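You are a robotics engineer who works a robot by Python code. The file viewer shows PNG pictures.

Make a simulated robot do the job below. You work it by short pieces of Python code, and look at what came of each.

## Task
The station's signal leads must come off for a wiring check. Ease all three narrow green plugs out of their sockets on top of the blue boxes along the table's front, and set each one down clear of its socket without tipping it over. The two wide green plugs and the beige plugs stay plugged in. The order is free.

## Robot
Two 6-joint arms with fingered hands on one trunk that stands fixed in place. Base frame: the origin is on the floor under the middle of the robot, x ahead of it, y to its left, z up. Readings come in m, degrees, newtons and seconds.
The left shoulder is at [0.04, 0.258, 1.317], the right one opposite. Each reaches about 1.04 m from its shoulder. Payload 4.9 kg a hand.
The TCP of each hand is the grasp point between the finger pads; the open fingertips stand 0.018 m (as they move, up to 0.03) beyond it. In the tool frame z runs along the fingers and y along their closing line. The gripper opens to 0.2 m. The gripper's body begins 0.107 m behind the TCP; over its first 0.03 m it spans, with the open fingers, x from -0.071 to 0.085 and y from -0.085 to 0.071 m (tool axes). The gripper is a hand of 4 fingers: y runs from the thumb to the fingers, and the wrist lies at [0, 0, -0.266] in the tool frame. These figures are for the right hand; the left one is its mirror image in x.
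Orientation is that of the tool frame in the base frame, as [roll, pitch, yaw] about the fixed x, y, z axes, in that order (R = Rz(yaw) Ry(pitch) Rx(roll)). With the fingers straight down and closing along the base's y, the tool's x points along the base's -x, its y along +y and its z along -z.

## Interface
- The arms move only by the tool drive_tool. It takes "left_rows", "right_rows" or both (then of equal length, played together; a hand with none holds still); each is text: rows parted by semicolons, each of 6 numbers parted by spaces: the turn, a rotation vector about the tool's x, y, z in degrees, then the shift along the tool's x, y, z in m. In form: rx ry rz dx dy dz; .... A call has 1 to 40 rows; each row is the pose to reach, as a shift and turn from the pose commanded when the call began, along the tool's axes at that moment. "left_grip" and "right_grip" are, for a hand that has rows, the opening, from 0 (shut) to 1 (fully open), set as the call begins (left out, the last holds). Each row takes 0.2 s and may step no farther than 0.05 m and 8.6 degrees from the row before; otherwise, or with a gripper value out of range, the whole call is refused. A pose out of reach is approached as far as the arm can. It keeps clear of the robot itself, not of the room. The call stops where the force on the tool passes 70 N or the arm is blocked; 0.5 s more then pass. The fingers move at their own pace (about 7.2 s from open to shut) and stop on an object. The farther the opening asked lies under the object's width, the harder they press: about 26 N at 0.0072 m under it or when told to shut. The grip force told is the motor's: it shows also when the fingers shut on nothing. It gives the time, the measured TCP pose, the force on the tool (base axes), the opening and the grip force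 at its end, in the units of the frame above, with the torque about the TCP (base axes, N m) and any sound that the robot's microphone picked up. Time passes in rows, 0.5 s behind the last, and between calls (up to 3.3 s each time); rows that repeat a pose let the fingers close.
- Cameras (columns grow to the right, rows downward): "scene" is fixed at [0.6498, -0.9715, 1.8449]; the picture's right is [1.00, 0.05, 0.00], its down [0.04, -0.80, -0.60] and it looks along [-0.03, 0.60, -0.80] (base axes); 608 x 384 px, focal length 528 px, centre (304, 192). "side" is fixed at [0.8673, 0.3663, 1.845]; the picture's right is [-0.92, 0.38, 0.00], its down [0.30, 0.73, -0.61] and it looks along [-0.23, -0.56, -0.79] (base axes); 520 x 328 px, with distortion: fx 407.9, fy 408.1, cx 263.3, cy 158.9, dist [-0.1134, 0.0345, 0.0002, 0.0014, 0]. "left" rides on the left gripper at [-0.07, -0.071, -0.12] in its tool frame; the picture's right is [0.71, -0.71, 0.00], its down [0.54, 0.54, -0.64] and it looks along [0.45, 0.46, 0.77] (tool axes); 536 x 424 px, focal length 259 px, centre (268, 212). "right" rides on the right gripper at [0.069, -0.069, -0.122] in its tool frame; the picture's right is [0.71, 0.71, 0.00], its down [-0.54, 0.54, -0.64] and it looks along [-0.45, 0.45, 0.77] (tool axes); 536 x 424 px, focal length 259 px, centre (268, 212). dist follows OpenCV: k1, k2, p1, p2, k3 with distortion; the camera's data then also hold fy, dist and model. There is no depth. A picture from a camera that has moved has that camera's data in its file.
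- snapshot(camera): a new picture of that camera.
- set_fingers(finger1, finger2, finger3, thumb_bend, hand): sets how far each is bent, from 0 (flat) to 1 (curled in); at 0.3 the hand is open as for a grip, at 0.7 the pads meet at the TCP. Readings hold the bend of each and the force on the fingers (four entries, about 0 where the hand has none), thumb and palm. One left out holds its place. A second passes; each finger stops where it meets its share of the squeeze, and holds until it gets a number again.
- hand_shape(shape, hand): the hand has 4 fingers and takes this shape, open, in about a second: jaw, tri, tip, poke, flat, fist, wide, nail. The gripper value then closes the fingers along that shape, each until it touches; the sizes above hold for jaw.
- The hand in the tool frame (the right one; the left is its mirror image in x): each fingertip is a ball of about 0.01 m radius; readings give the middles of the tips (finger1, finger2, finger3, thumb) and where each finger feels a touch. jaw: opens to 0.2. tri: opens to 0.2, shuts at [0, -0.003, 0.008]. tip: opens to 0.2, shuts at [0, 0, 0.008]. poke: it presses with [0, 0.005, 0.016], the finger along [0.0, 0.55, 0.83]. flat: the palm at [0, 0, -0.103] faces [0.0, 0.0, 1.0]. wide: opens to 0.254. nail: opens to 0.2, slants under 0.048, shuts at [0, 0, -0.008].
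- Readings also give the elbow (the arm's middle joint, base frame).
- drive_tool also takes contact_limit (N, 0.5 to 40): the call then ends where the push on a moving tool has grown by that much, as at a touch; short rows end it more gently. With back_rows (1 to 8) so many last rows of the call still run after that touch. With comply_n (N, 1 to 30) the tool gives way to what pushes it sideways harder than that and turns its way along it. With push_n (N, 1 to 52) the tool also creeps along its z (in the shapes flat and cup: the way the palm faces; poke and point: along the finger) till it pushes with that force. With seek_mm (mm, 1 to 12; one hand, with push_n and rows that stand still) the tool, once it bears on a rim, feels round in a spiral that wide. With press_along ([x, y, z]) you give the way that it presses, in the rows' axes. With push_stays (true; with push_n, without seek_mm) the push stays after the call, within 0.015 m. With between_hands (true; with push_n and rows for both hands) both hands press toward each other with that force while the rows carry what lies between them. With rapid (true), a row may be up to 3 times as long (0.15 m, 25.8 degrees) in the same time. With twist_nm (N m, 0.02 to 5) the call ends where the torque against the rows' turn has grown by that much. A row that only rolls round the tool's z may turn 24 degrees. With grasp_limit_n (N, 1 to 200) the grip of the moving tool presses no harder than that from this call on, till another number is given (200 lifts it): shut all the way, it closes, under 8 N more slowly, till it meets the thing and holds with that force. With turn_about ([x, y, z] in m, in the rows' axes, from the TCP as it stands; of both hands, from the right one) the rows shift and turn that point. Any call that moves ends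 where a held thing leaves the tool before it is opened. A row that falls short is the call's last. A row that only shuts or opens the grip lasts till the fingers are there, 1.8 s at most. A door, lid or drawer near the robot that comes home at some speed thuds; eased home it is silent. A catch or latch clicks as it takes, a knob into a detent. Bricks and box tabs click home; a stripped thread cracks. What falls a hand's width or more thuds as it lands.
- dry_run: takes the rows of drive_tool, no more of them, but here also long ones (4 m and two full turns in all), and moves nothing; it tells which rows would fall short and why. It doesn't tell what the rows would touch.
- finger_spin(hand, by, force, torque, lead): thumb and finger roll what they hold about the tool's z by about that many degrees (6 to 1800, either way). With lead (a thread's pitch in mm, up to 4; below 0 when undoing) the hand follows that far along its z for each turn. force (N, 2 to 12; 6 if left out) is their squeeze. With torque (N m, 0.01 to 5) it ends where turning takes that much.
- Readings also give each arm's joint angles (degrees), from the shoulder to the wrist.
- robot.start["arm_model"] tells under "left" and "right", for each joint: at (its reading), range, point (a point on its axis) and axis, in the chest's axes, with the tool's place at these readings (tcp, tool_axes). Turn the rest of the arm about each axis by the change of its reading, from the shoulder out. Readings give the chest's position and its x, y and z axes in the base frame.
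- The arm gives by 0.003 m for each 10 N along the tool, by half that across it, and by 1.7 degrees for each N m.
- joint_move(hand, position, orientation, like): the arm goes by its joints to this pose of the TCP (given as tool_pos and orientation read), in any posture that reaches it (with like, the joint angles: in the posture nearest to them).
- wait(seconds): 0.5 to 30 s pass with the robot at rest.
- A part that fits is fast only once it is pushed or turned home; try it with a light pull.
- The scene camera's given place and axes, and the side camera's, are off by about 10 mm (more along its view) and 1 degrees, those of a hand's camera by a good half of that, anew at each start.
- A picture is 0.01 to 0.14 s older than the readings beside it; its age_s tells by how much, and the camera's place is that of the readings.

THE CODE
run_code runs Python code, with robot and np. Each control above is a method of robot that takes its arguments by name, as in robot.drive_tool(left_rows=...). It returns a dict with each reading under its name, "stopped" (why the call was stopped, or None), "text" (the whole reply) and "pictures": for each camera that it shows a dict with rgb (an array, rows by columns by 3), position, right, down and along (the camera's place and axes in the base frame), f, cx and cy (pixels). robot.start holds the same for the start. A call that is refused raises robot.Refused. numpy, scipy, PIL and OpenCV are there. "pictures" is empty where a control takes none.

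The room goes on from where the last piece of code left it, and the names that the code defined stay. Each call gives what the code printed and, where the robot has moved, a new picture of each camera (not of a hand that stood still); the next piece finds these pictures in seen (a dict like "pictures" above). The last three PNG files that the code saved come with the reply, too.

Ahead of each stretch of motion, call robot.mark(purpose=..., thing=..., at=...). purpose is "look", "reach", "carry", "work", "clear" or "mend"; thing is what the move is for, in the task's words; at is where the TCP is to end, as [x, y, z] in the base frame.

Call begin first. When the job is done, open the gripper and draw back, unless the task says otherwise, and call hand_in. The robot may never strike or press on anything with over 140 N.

Request:
begin()

```text
The code runs in /workdir/runs/start0.
clock: 0.0
left_tool_pos: [0.7372, -0.0038, 1.0567]
left_orientation: [-179.9, 0.1, 158.5]
left_ft_force: [0.1, 0.0, 0.7]
left_ft_torque: [-0.03, 0.0, 0.0]
left_grip_width: 0.1996
left_gripper_force: 0.0
left_shape: jaw
left_bend: [0.3, 0.3, 0.3, 0.3]
left_finger forces: [0.0, 0.0, 0.0, 0.0, 0.0, 0.0]
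left_fingertips: [[-0.1097, 0.0001, 0.0079], [-0.0006, 0.1102, 0.008], [0.11, 0.0001, 0.0083], [0.0003, -0.1099, 0.0078]]
left_joint angles: [67.6, -22.1, 0.0, 41.4, 47.1, -142.6, 141.9]
left_elbow: [0.3719, 0.1173, 1.2154]
right_tool_pos: [0.4861, -0.5534, 1.0672]
right_orientation: [180.0, 0.2, 158.5]
right_ft_force: [0.1, 0.8, 0.3]
right_ft_torque: [0.02, -0.01, 0.0]
right_grip_width: 0.2
right_gripper_force: 0.1
right_shape: jaw
right_bend: [0.3, 0.3, 0.3, 0.3]
right_finger forces: [0.0, 0.0, 0.1, 0.0, 0.0, 0.0]
right_fingertips: [[0.1082, 0.0001, 0.0083], [-0.0003, 0.1083, 0.0082], [-0.109, 0.0, 0.0088], [-0.0003, -0.1099, 0.0082]]
right_joint angles: [18.4, 66.8, 0.0, 102.1, 131.2, -148.0, 3.7]
right_elbow: [0.1167, -0.6041, 1.185]
chest position: [0.0001, -0.0002, 1.3167]
chest axes: [[1.0, 0.0, 0.0], [0.0, 1.0, 0.0], [0.0, 0.0, 1.0]]
at 0 s; pictures: scene, right, left, side
```

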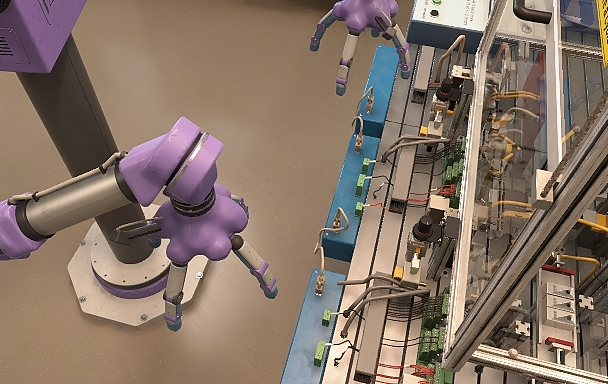

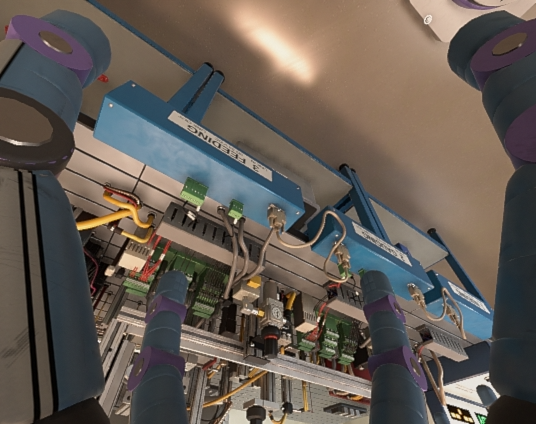

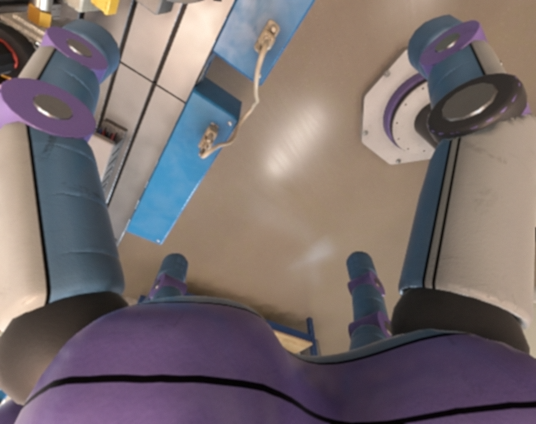

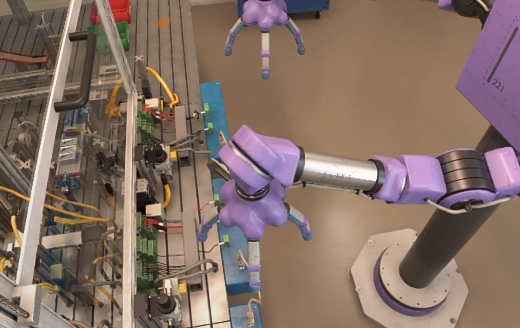

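```python
from PIL import Image
import numpy as np, cv2
P=robot.start['pictures']
print(robot.start.keys())
for k,v in P.items():
    print(k,{a:(b if a!='rgb' else b.shape) for a,b in v.items()})
def crop(p,box,s,name):
    im=Image.fromarray(np.asarray(p['rgb']).astype(np.uint8)).crop(box)
    im=im.resize((im.width*s,im.height*s),Image.BICUBIC); im.save(name)
crop(P['scene'],(270,130,430,384),5,'a.png')
crop(P['right'],(150,150,400,330),5,'b.png')
crop(P['side'],(160,70,290,328),5,'c.png')
print(robot.start['arm_model'])
```

```text
dict_keys(['stopped', 'text', 'clock', 'left_tool_pos', 'left_orientation', 'left_ft_force', 'left_ft_torque', 'left_grip_width', 'left_gripper_force', 'left_shape', 'left_bend', 'left_finger forces', 'left_fingertips', 'left_joint angles', 'left_elbow', 'right_tool_pos', 'right_orientation', 'right_ft_force', 'right_ft_torque', 'right_grip_width', 'right_gripper_force', 'right_shape', 'right_bend', 'right_finger forces', 'right_fingertips', 'right_joint angles', 'right_elbow', 'chest position', 'chest axes', 'pictures', 'arm_model'])
scene {'position': array([ 0.6498, -0.9715,  1.8449]), 'right': array([0.9986, 0.0532, 0.    ]), 'down': array([ 0.0424, -0.7969, -0.6026]), 'along': array([-0.032 ,  0.6018, -0.798 ]), 'f': 527.5, 'cx': 304.0, 'cy': 192.0, 'age_s': 0.091, 'rgb': (384, 608, 3)}
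right {'position': array([ 0.3974, -0.5928,  1.1882]), 'right': array([-0.3986,  0.9171, -0.0013]), 'down': array([0.7017, 0.306 , 0.6433]), 'along': array([ 0.5904,  0.2555, -0.7656]), 'f': 259.4, 'cx': 268.0, 'cy': 212.0, 'age_s': 0.028, 'rgb': (424, 536, 3)}
left {'position': array([ 0.7776, -0.0925,  1.176 ]), 'right': array([-9.172e-01, -3.984e-01,  2.000e-04]), 'down': array([-0.305 ,  0.7025,  0.643 ]), 'along': array([-0.2562,  0.5897, -0.7659]), 'f': 259.4, 'cx': 268.0, 'cy': 212.0, 'age_s': 0.017, 'rgb': (424, 536, 3)}
side {'position': array([0.8673, 0.3663, 1.845 ]), 'right': array([-0.9247,  0.3807,  0.    ]), 'down': array([ 0.3022,  0.7339, -0.6083]), 'along': array([-0.2316, -0.5625, -0.7937]), 'f': 407.9, 'cx': 263.3, 'cy': 158.9, 'fy': 408.1, 'dist': array([-0.1134,  0.0345,  0.0002,  0.0014,  0.    ]), 'model': 'radial', 'age_s': 0.108, 'rgb': (328, 520, 3)}
{'left': {'at': [67.6, -22.1, 0.0, 41.36, 47.08, -142.61, 141.91], 'range': [[-66.0, 170.0], [-23.0, 147.0], [0.0, 0.0], [2.0, 144.0], [-164.0, 164.0], [-164.0, 164.0], [-172.0, 172.0]], 'point': [[0.04, 0.1816, 0.0], [0.04, 0.2581, 0.0], [0.1359, 0.216, -0.0395], [0.3721, 0.1177, -0.1015], [0.4952, 0.0736, -0.0878], [0.7373, -0.0028, 0.0058], [0.7373, -0.0028, -0.0492]], 'axis': [[0.0, -1.0, 0.0], [0.3811, 0.0, 0.9245], [0.0, 0.0, 0.0], [-0.3478, -0.9265, 0.1434], [-0.8948, 0.2824, -0.3459], [-0.8302, -0.2474, 0.4996], [-0.0005, -0.0006, 1.0]], 'slides': [False, False, False, False, False, False, False], 'tcp': [0.7374, -0.0026, -0.26], 'tool_axes': [[-0.9304, 0.3666, -0.0003], [0.3666, 0.9304, 0.0008], [0.0005, 0.0006, -1.0]]}, 'right': {'at': [18.39, 66.76, 0.0, 102.14, 131.17, -148.02, 3.7], 'range': [[-66.0, 170.0], [-23.0, 147.0], [0.0, 0.0], [2.0, 144.0], [-164.0, 164.0], [-164.0, 164.0], [-172.0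, 172.0]], 'point': [[0.04, -0.1817, 0.0], [0.04, -0.2581, 0.0], [0.0539, -0.361, -0.0419], [0.1175, -0.601, -0.1294], [0.2428, -0.6058, -0.0899], [0.4867, -0.5536, 0.0148], [0.4868, -0.5536, -0.0402]], 'axis': [[0.0, -1.0, 0.0], [-0.9489, 0.0, -0.3155], [0.0, 0.0, 0.0], [-0.2899, -0.3946, 0.8719], [0.9016, 0.1932, 0.3871], [0.8255, -0.2641, -0.4988], [0.0015, -0.0005, -1.0]], 'slides': [False, False, False, False, False, False, False], 'tcp': [0.4871, -0.5537, -0.2509], 'tool_axes': [[-0.9309, 0.3654, -0.0016], [0.3654, 0.9309, 0.0001], [0.0015, -0.0005, -1.0]]}}
at 0 s; pictures: a.png, b.png, c.png
```

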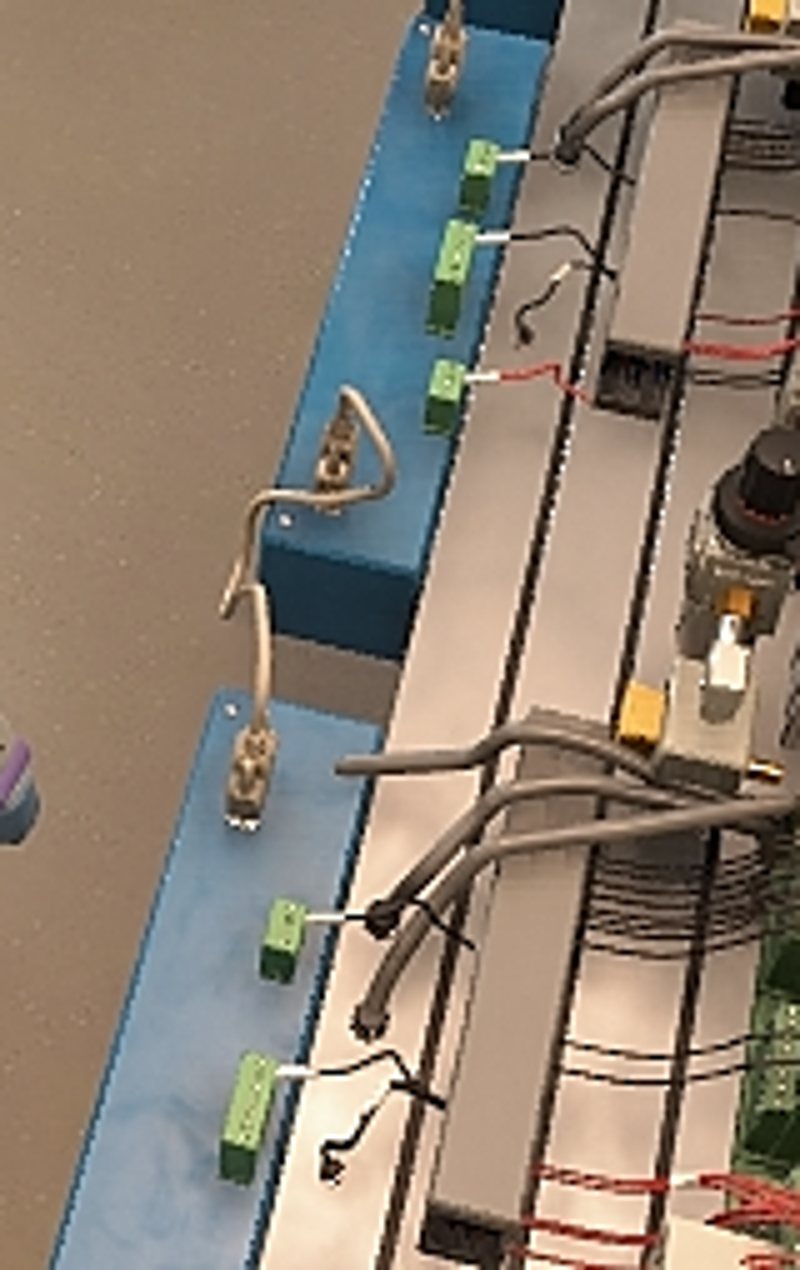

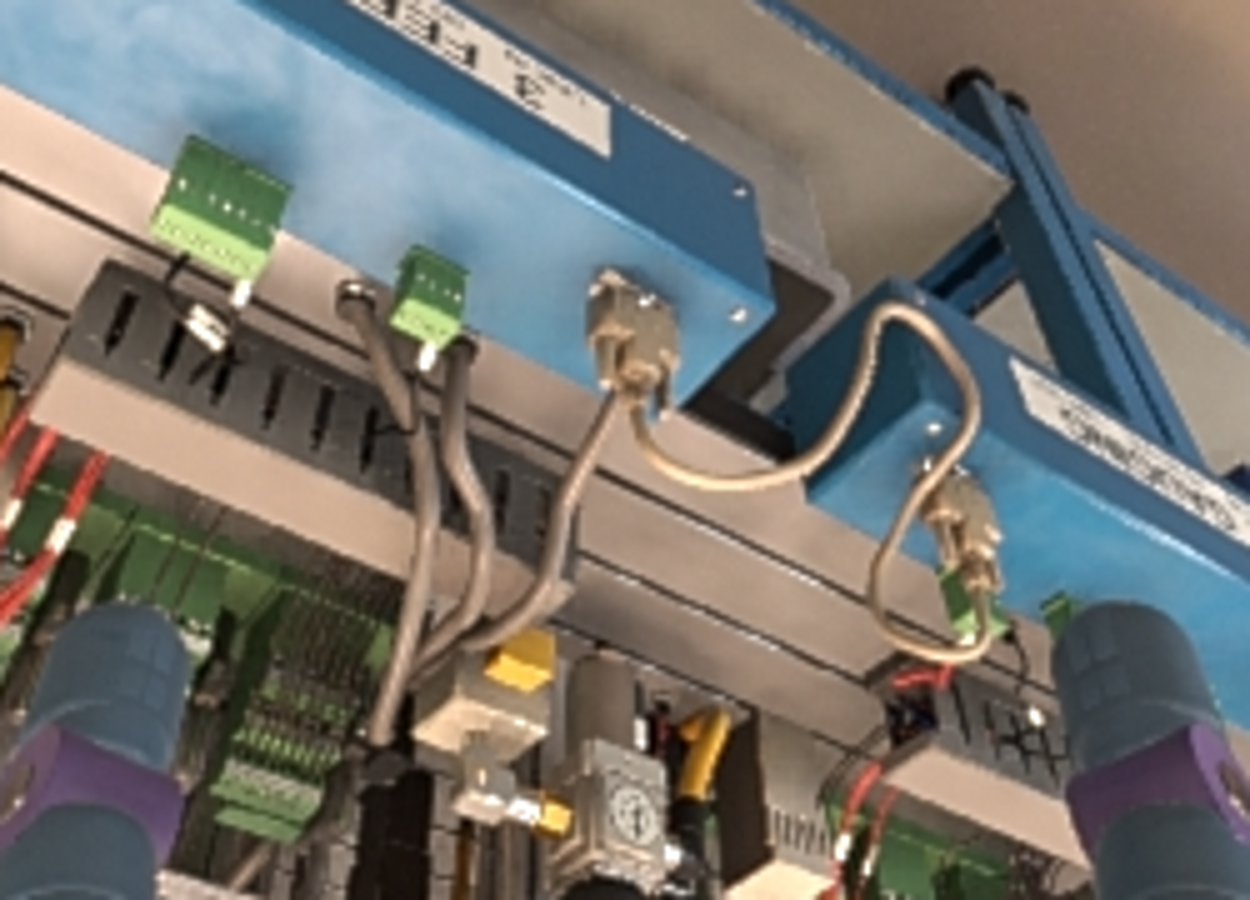

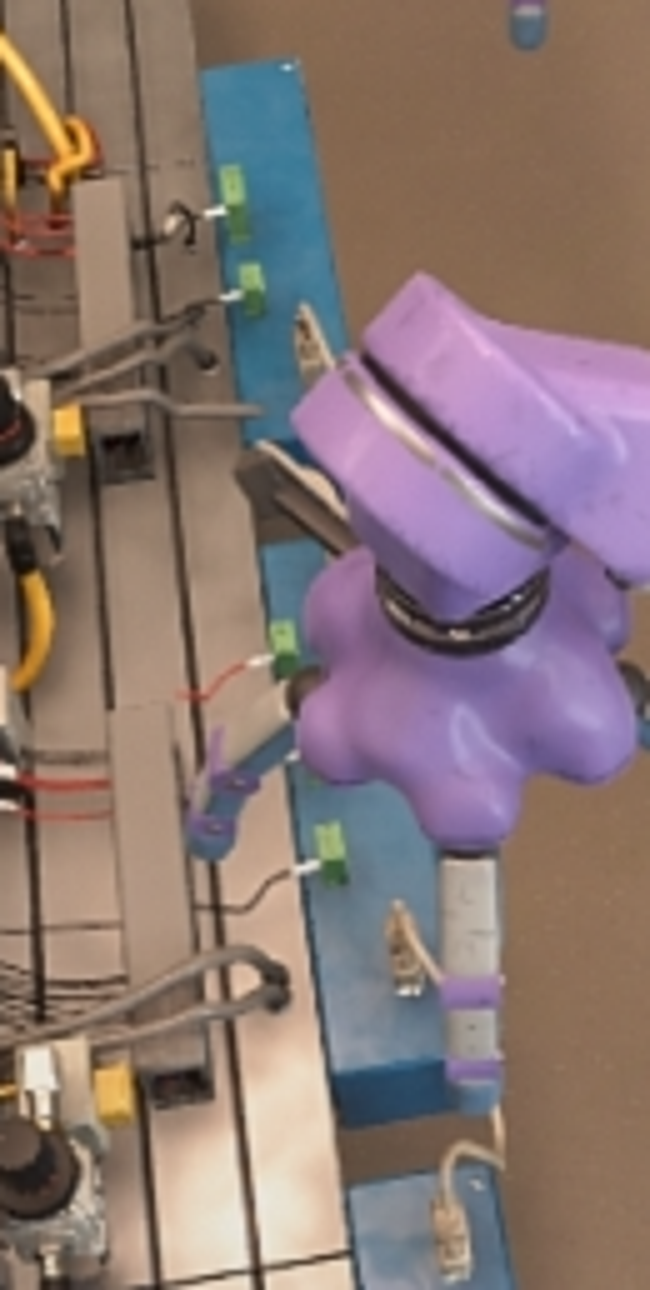

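```python
from scipy.spatial.transform import Rotation as Rot
def snap(cam,n=1):
    ps=[robot.snapshot(camera=cam)['pictures'][cam] for _ in range(n)]
    p=dict(ps[-1]); p['rgb']=np.mean([q['rgb'].astype(float) for q in ps],0).round().astype(np.uint8); return p
def ray(p,u,v):
    if 'dist' in p and p['dist'] is not None:
        K=np.array([[p['f'],0,p['cx']],[0,p['fy'],p['cy']],[0,0,1.]])
        x,y=cv2.undistortPoints(np.array([[[u,v]]],float),K,np.array(p['dist']))[0,0]
    else: x,y=(u-p['cx'])/p['f'],(v-p['cy'])/p['f']
    d=np.array(p['right'])*x+np.array(p['down'])*y+np.array(p['along'])
    return np.array(p['position']),d/np.linalg.norm(d)
def proj(p,X):
    X=np.atleast_2d(X)-np.array(p['position']); R=np.array([p['right'],p['down'],p['along']]); c=X@R.T
    if 'dist' in p and p['dist'] is not None:
        K=np.array([[p['f'],0,p['cx']],[0,p['fy'],p['cy']],[0,0,1.]])
        return cv2.projectPoints(c,np.zeros(3),np.zeros(3),K,np.array(p['dist']))[0][:,0]
    return np.c_[c[:,0]/c[:,2]*p['f']+p['cx'],c[:,1]/c[:,2]*p['f']+p['cy']]
def tri(obs):
    A=np.zeros((3,3));b=np.zeros(3);rs=[ray(*o) for o in obs]
    for o,d in rs:
        M=np.eye(3)-np.outer(d,d);A+=M;b+=M@o
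    X=np.linalg.solve(A,b)
    return X,[round(float(np.linalg.norm(np.cross(X-o,d))),4) for o,d in rs]
def onz(p,u,v,z):
    o,d=ray(p,u,v);return o+d*(z-o[2])/d[2]
np.set_printoptions(precision=4,suppress=True)
S0={c:snap(c,4) for c in ['scene','side','right','left']}
from PIL import ImageDraw
def gcrop(p,box,s,name,step=10,pts=None):
    im=Image.fromarray(np.asarray(p['rgb']).astype(np.uint8)).crop(box)
    im=im.resize((im.width*s,im.height*s),Image.BICUBIC); d=ImageDraw.Draw(im)
    for x in range((box[0]//step+1)*step,box[2],step):
        X=(x-box[0])*s; d.line([(X,0),(X,8)],fill='yellow'); d.text((X+2,8),str(x),fill='yellow')
        for y in range((box[1]//step+1)*step,box[3],step):
            Y=(y-box[1])*s; d.ellipse([X-1,Y-1,X+1,Y+1],fill='yellow')
    for y in range((box[1]//step+1)*step,box[3],step):
        Y=(y-box[1])*s; d.line([(0,Y),(8,Y)],fill='yellow'); d.text((10,Y-4),str(y),fill='yellow')
    if pts is not None:
        for u,v in pts:
            X=(u-box[0])*s;Y=(v-box[1])*s; d.ellipse([X-3,Y-3,X+3,Y+3],outline='red')
    im.save(name)
sc=lambda x,y:(S0['scene'],270+x/5,130+y/5)
rt=lambda x,y:(S0['right'],150+x/5,150+y/5)
sd=lambda x,y:(S0['side'],160+x/5,70+y/5)
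print('A',tri([sc(285,920),rt(425,320),sd(250,275)]), tri([sc(285,920),sd(250,275)]),tri([sc(285,920),rt(425,320)]))
print('W1',tri([sc(250,1098),rt(210,243),sd(232,184)]))
print('B',tri([sc(447,378),sd(283,635)]))
print('C',tri([sc(481,156),sd(329,838)]))
print('corner box3',tri([sc(218,690),rt(772,308)]))
gcrop(S0['right'],(170,165,260,235),12,'a.png')
gcrop(S0['scene'],(340,145,400,225),12,'b.png')
gcrop(S0['scene'],(300,295,360,375),12,'c.png')
```

```text
A (array([ 0.6797, -0.5303,  0.8558]), [0.0075, 0.0009, 0.0071]) (array([ 0.6795, -0.5297,  0.8557]), [0.0073, 0.0073]) (array([ 0.6721, -0.5328,  0.8651]), [0.0001, 0.0001])
W1 (array([ 0.668 , -0.6054,  0.865 ]), [0.0072, 0.0012, 0.0066])
B (array([ 0.747 , -0.2584,  0.8547]), [0.0073, 0.0073])
C (array([ 0.765 , -0.1258,  0.8579]), [0.0076, 0.0076])
corner box3 (array([ 0.641 , -0.4171,  0.8384]), [0.0006, 0.0006])
at 0 s; pictures: a.png, b.png, c.png
```

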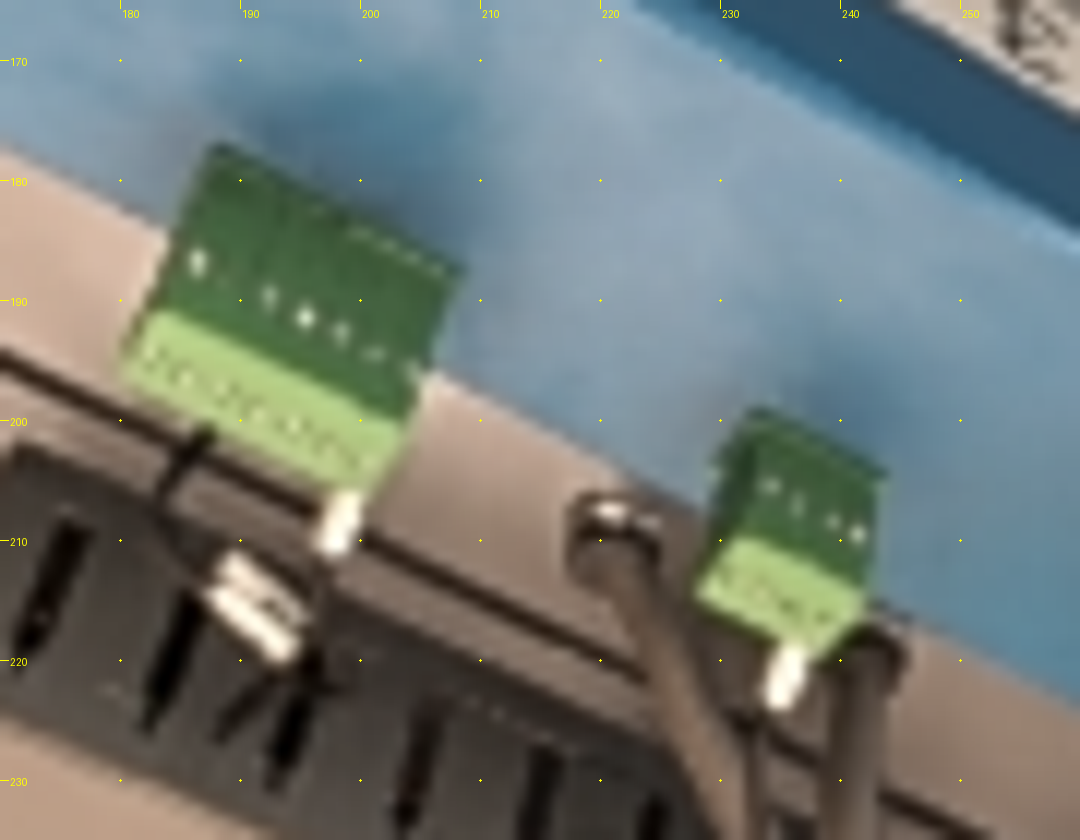

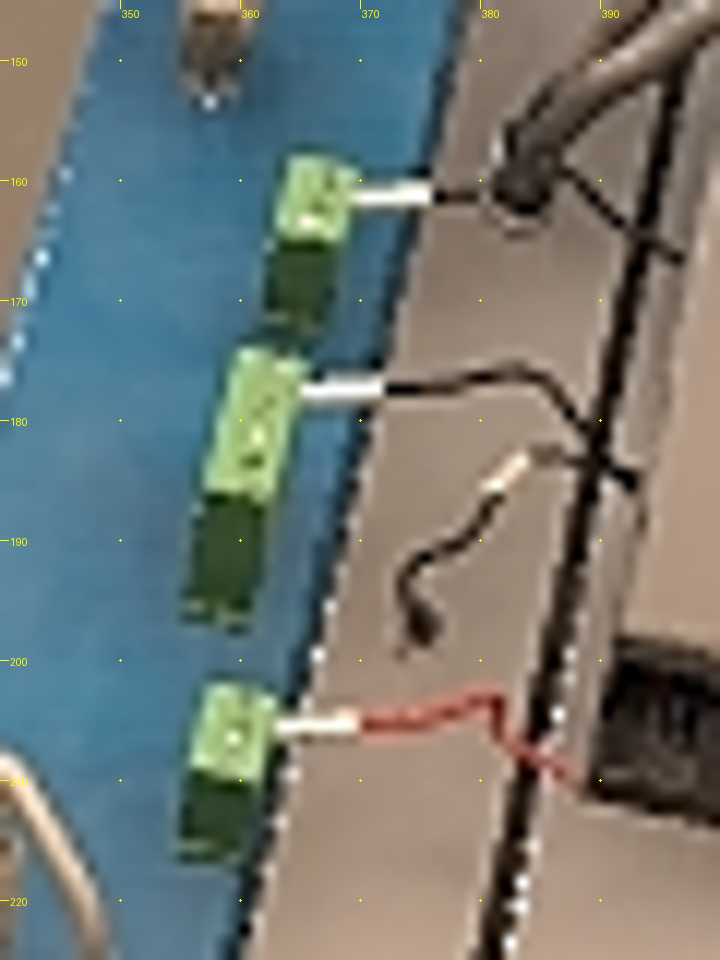

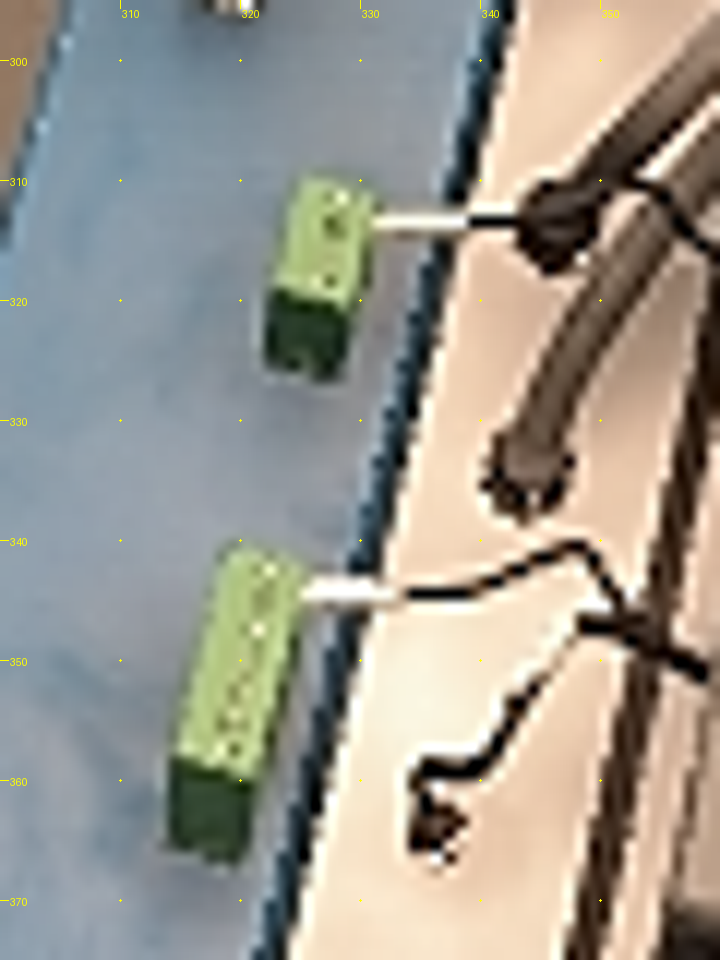

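```python
def Rof(o): return Rot.from_euler('xyz',o,degrees=True).as_matrix()
st=robot.start
tips={h:np.array(st[h+'_tool_pos'])+np.array(st[h+'_fingertips'])@Rof(st[h+'_orientation']).T for h in ['left','right']}
allt=np.vstack([tips['left'],tips['right']])
print(allt)
gcrop(S0['scene'],(295,20,425,160),8,'a.png',pts=proj(S0['scene'],allt))
gcrop(S0['scene'],(150,220,370,345),6,'b.png',pts=proj(S0['scene'],allt))
gcrop(S0['left'],(100,0,330,260),5,'c.png',pts=proj(S0['left'],allt[:4]))
```

```text
[[ 0.8393 -0.0439  1.049 ]
 [ 0.7782  0.0985  1.0485]
 [ 0.6349  0.0366  1.0482]
 [ 0.6966 -0.106   1.0491]
 [ 0.3855 -0.5137  1.0585]
 [ 0.5261 -0.4528  1.059 ]
 [ 0.5875 -0.5934  1.0588]
 [ 0.4461 -0.6558  1.059 ]]
at 0 s; pictures: a.png, b.png, c.png
```

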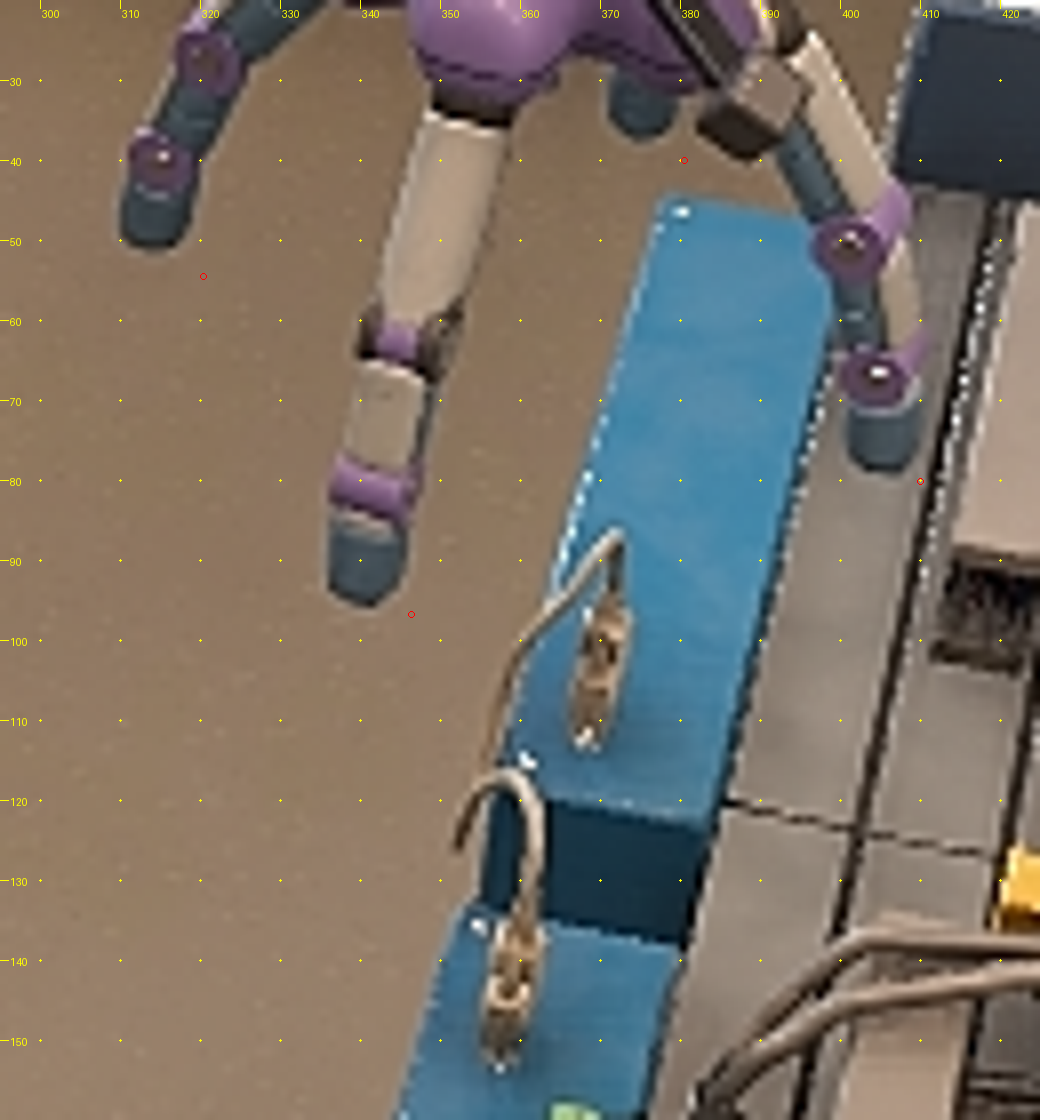

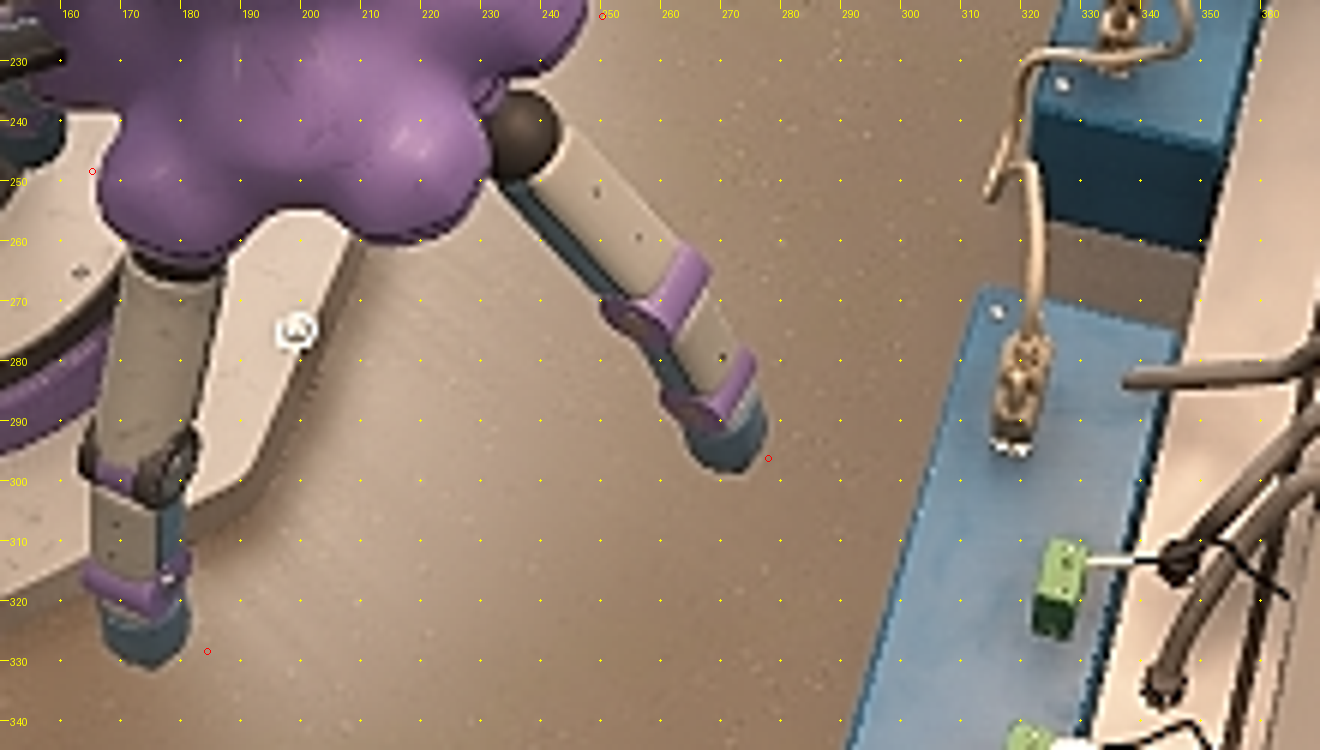

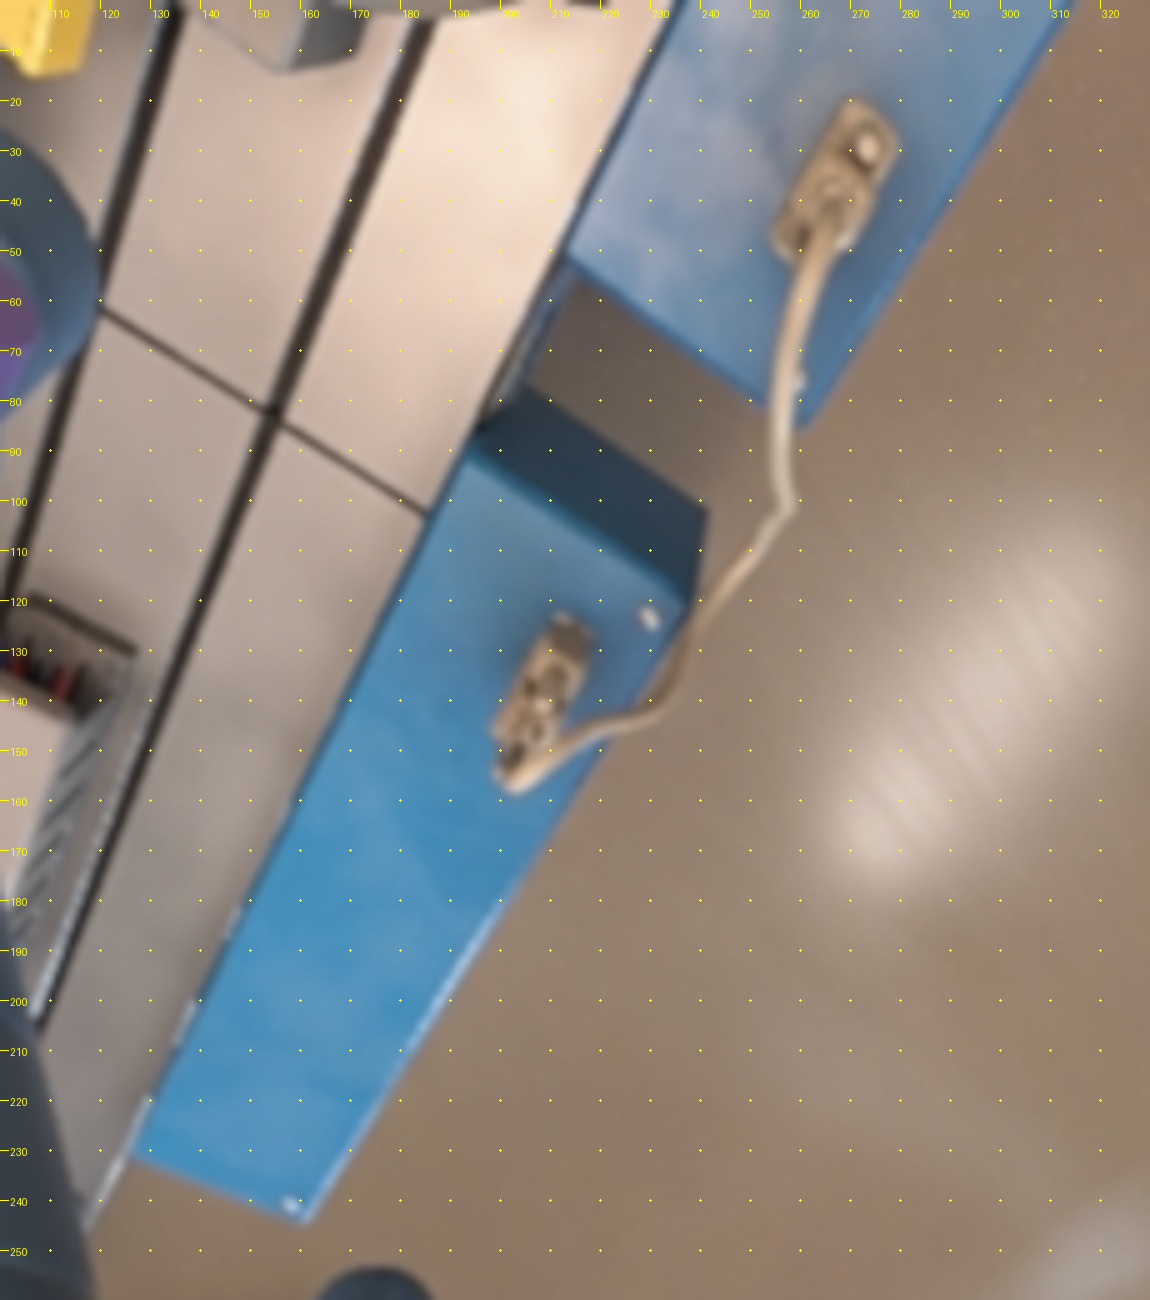

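```python
gcrop(S0['side'],(180,30,320,160),8,'a.png',pts=proj(S0['side'],allt))
gcrop(S0['side'],(180,170,320,328),8,'b.png',pts=proj(S0['side'],allt))
gcrop(S0['right'],(80,70,500,350),3,'c.png',step=20,pts=proj(S0['right'],allt[4:]))
```

```text
at 0 s; pictures: a.png, b.png, c.png
```

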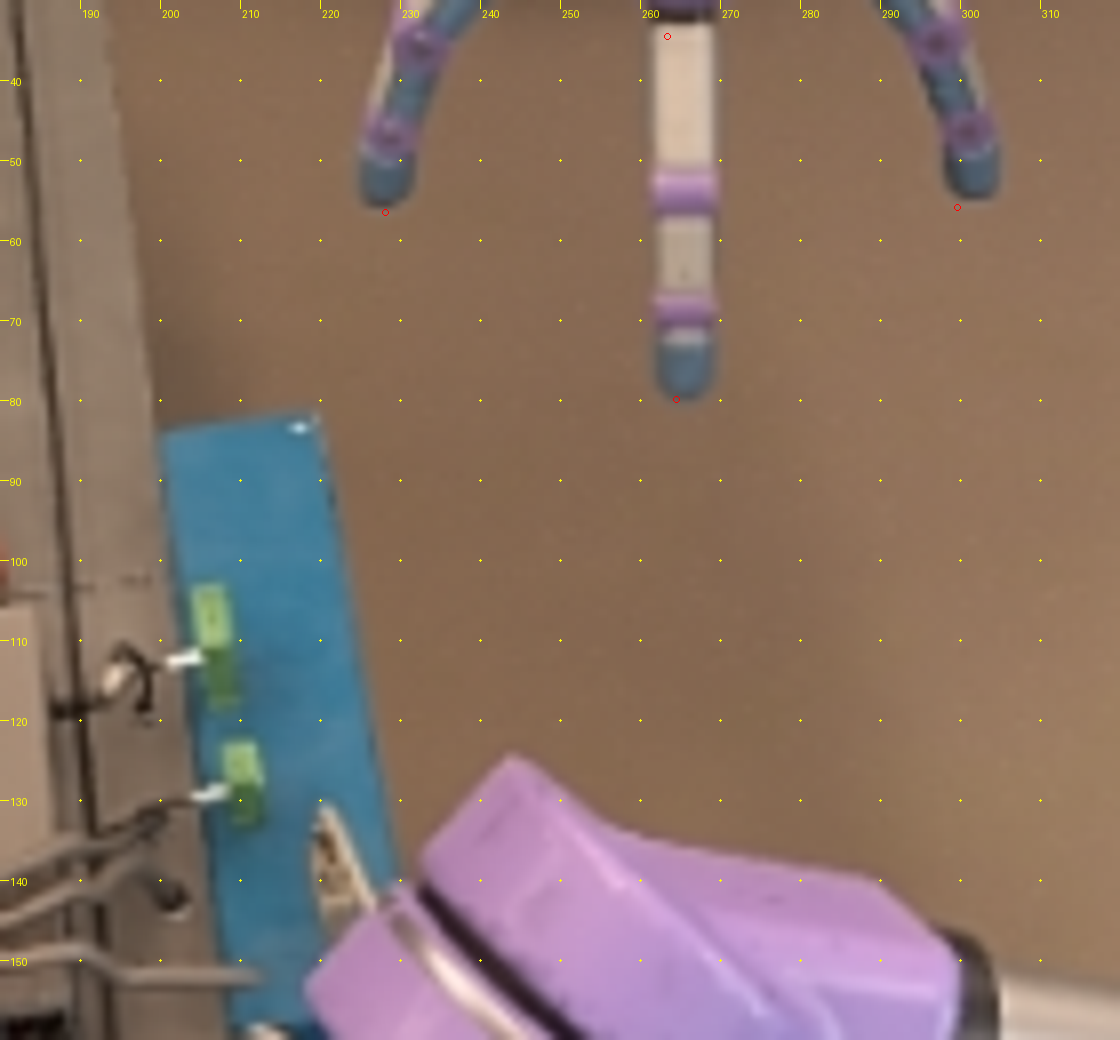

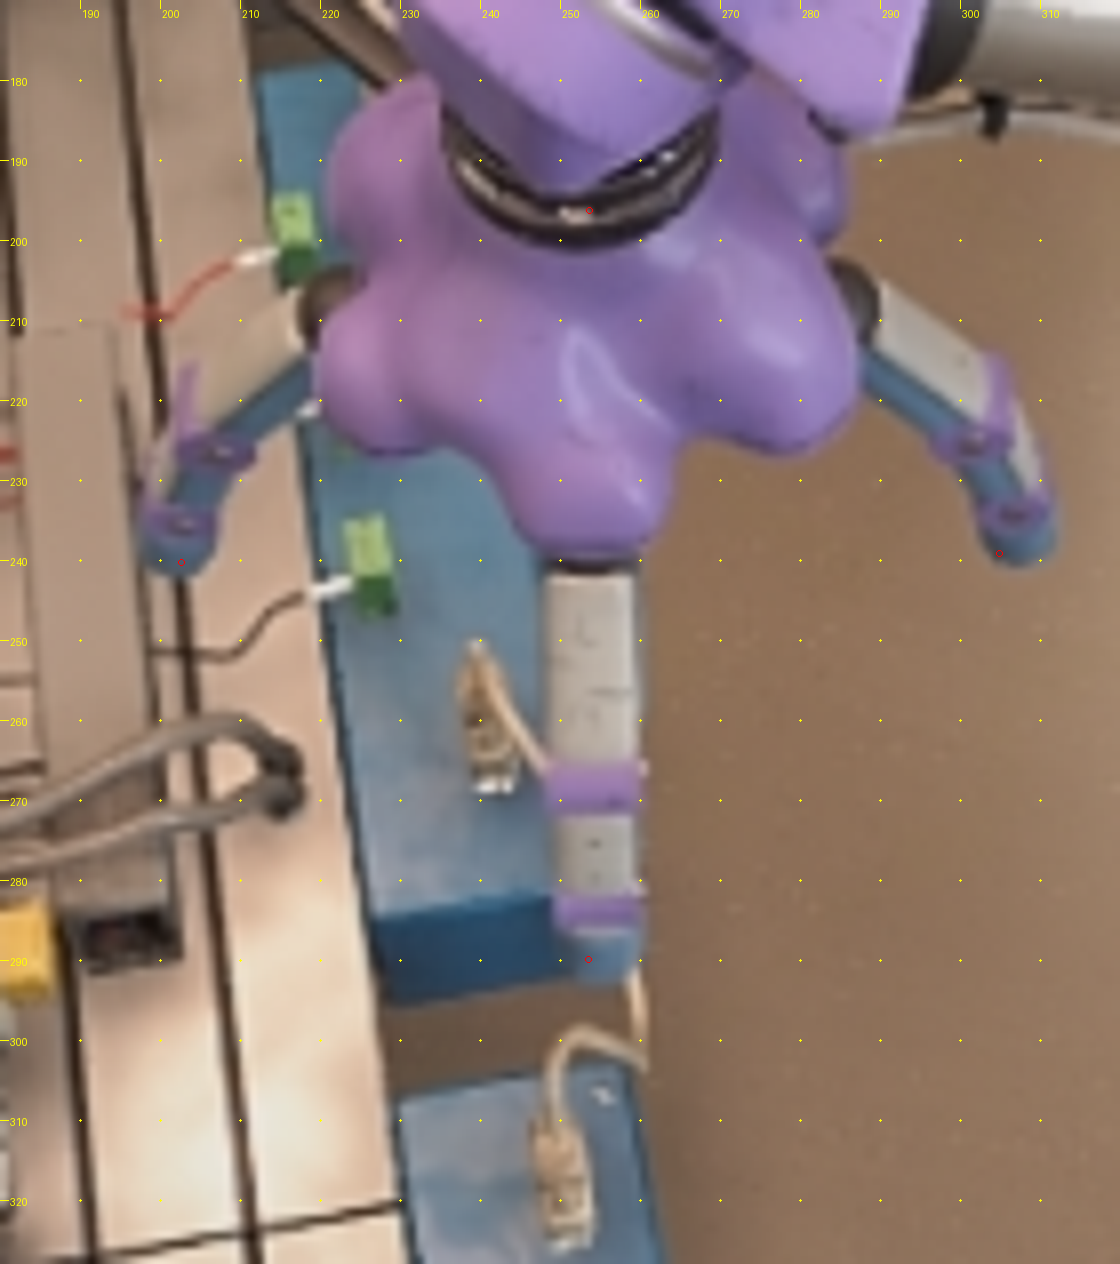

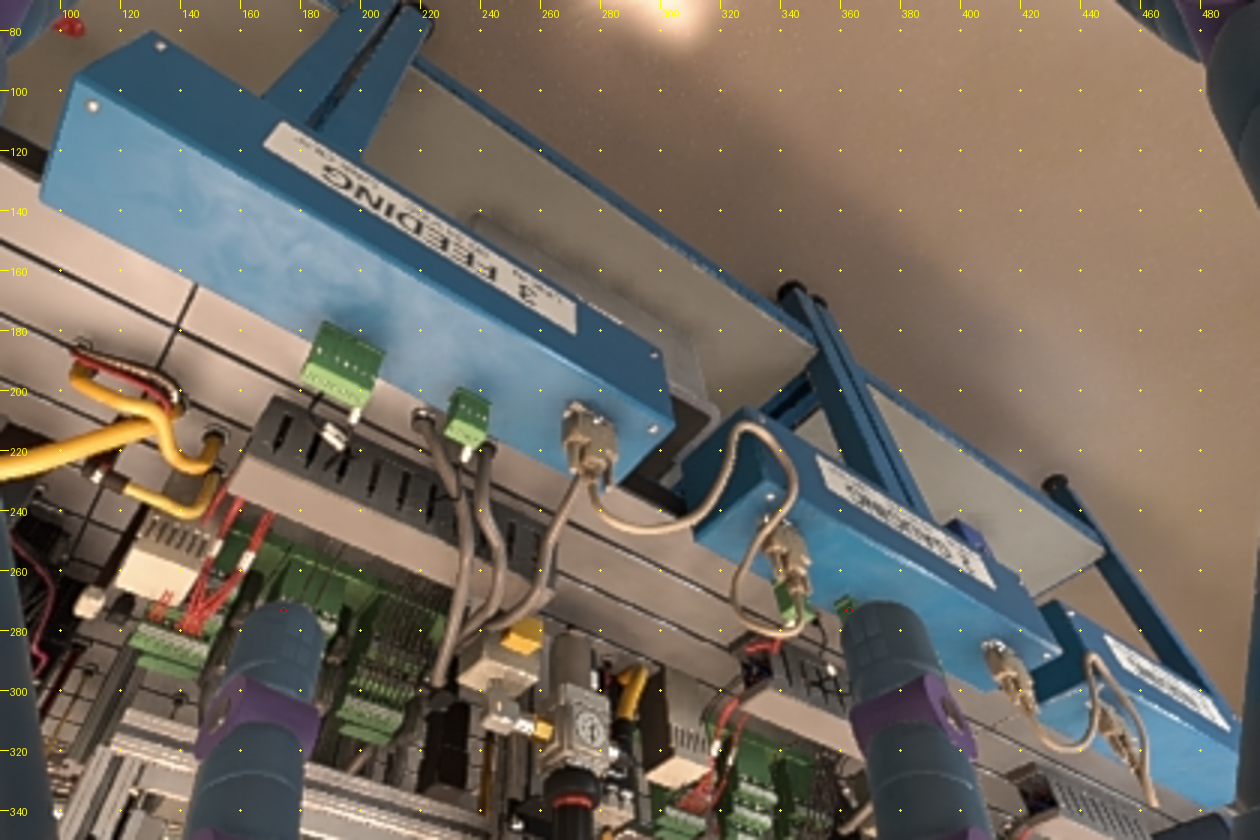

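```python
from scipy.optimize import least_squares
views={'scene0':('scene',S0['scene']),'side0':('side',S0['side']),'right0':('right',S0['right']),'left0':('left',S0['left'])}
obs={
's3a':{'right0':(110.8,105.2),'side0':(217.4,83.4)},
's3b':{'right0':(297.7,213.0),'scene0':(316.2,272.0)},
's2a':{'right0':(336.7,235.5),'scene0':(327.0,233.9)},
's2b':{'right0':(428,287.7),'scene0':(354.7,135.6),'left0':(259.7,76.4)},
's1a':{'scene0':(360.9,115.0),'left0':(229.8,123.5),'side0':(255.3,306.7)},
's1b':{'scene0':(380.2,46.3),'left0':(158.2,241.0)},
'A':{'scene0':(327.1,314.7),'right0':(235.0,214.4),'side0':(210.1,125.3)},
'W1':{'scene0':(319.8,349.8),'right0':(191.8,198.5),'side0':(206.4,106.8)},
'B':{'scene0':(359.4,206.0),'side0':(216.5,197.3)},
'C':{'scene0':(366.1,161.5),'side0':(225.7,238.0)},
'seam':{'scene0':(402.3,124.0),'left0':(154.3,83.2),'side0':(211.4,323.7)},
'seam0':{'scene0':(385.3,120.2),'left0':(185.8,103.0),'side0':(230.0,320.5)},
}
known=[('scene0',tips['left'][0],(405.2,74.8),1),('scene0',tips['left'][1],(375,33.3),1),('scene0',tips['left'][2],(314.2,47),1),('scene0',tips['left'][3],(340.7,91.2),1),
('scene0',tips['right'][0],(154.5,241.5),1.5),('scene0',tips['right'][2],(271,292.3),1),('scene0',tips['right'][3],(174,324),1),
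('side0',tips['right'][0],(301.4,51.8),1),('side0',tips['right'][1],(265.6,76.5),1),('side0',tips['right'][2],(228.1,52.6),1),
('side0',tips['left'][0],(202.2,237.5),1),('side0',tips['left'][1],(254.5,287.7),1),('side0',tips['left'][2],(307,236),1),
('right0',tips['right'][2],(173.5,284),3),('right0',tips['right'][1],(375.5,284),3),
('left0',tips['left'][1],(174,266),3),('left0',tips['left'][2],(359.5,265),3)]
cams=['scene','side','right','left']
def corr(p,c):
    R=np.array([p['right'],p['down'],p['along']]).T
    u,_,vt=np.linalg.svd(R);R=u@vt
    q=dict(p); q['position']=np.array(p['position'])+R@c[3:]; R2=R@Rot.from_rotvec(c[:3]).as_matrix()
    q['right'],q['down'],q['along']=R2.T; return q
same=[['s3a','s3b','s2a','s2b','s1a','s1b'],['A','B','C'],['seam','seam0']]
def BA(verbose=True):
    global CAL,L
    names=[n for n in obs if len(obs[n])>1]
    X0=[tri([(views[v][1],*uv) for v,uv in obs[n].items()])[0] for n in names]
    def res(x,show=False):
        C={c:x[6*i:6*i+6] for i,c in enumerate(cams)}; X=dict(zip(names,x[24:].reshape(-1,3)))
        V={v:corr(p,C[c]) for v,(c,p) in views.items()}; r=[]
        for c in cams:
            k=1 if c in('scene','side') else .6
            r+=list(C[c]/(k*np.array([.013,.013,.013,.008,.008,.016])))
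        for n in names:
            for v,uv in obs[n].items():
                e=proj(V[v],X[n])[0]-uv; r+=list(e/.5)
                if show and np.abs(e).max()>.8: print(n,v,e)
        for v,Xk,uv,s in known:
            e=proj(V[v],Xk)[0]-uv; r+=list(e/s)
            if show and np.abs(e).max()>s: print('known',v,uv,e)
        for g in same:
            z=np.array([X[n][2] for n in g if n in X]); r+=list((z-z.mean())/.0007)
        return np.array(r)
    s=least_squares(res,np.r_[np.zeros(24),np.ravel(X0)],loss='soft_l1',x_scale=.01)
    res(s.x,verbose)
    cov=np.linalg.inv(s.jac.T@s.jac); sd_=np.sqrt(np.diag(cov))
    CAL={c:s.x[6*i:6*i+6] for i,c in enumerate(cams)}; L=dict(zip(names,s.x[24:].reshape(-1,3)))
    if verbose:
        for i,c in enumerate(cams): print(c,np.degrees(CAL[c][:3]),CAL[c][3:],'sd',np.degrees(sd_[6*i:6*i+3]),sd_[6*i+3:6*i+6])
        for i,n in enumerate(names): print(n,L[n],sd_[24+3*i:27+3*i])
BA()
gcrop(S0['right'],(0,0,536,424),2,'a.png',step=50,pts=proj(corr(S0['right'],CAL['right']),allt[4:]))
gcrop(S0['left'],(0,0,536,424),2,'b.png',step=50,pts=proj(corr(S0['left'],CAL['left']),allt[:4]))
gcrop(S0['scene'],(260,0,608,384),3,'c.png',step=20)
```

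```text
known scene0 (271, 292.3) [-1.2858 -0.3027]
scene [-0.5616  0.8642 -0.5197] [-0.0014  0.001   0.0133] sd [0.2437 0.2729 0.2169] [0.0052 0.0047 0.004 ]
side [-0.1995 -0.0649  0.0199] [-0.0011  0.0052  0.0112] sd [0.2859 0.2543 0.2223] [0.0047 0.0056 0.0049]
right [ 0.0158  0.1721 -0.0227] [-0.0043 -0.0051  0.0106] sd [0.3142 0.2836 0.2242] [0.0023 0.0021 0.0026]
left [-0.1397 -0.1196  0.3856] [ 0.003   0.0063 -0.0078] sd [0.365  0.3429 0.3158] [0.0022 0.0024 0.0026]
s3a [ 0.5957 -0.7467  0.8086] [0.0021 0.0026 0.0023]
s3b [ 0.6648 -0.4201  0.8086] [0.0016 0.0014 0.0023]
s2a [ 0.6858 -0.321   0.8087] [0.0016 0.0017 0.0023]
s2b [ 0.7509 -0.0128  0.8084] [0.0015 0.0018 0.0023]
s1a [0.7679 0.0635 0.8085] [0.0015 0.0018 0.0023]
s1b [0.8301 0.3616 0.8086] [0.0022 0.0038 0.0023]
A [ 0.6892 -0.5312  0.8394] [0.0015 0.0013 0.0019]
W1 [ 0.677  -0.6067  0.8488] [0.0016 0.0014 0.0022]
B [ 0.7572 -0.2601  0.8394] [0.0015 0.0016 0.0019]
C [ 0.7751 -0.1273  0.8398] [0.0015 0.0018 0.0019]
seam [0.883  0.0574 0.7896] [0.0017 0.002  0.0027]
seam0 [0.8369 0.0672 0.7897] [0.0016 0.002  0.0027]
at 0 s; pictures: a.png, b.png, c.png
```

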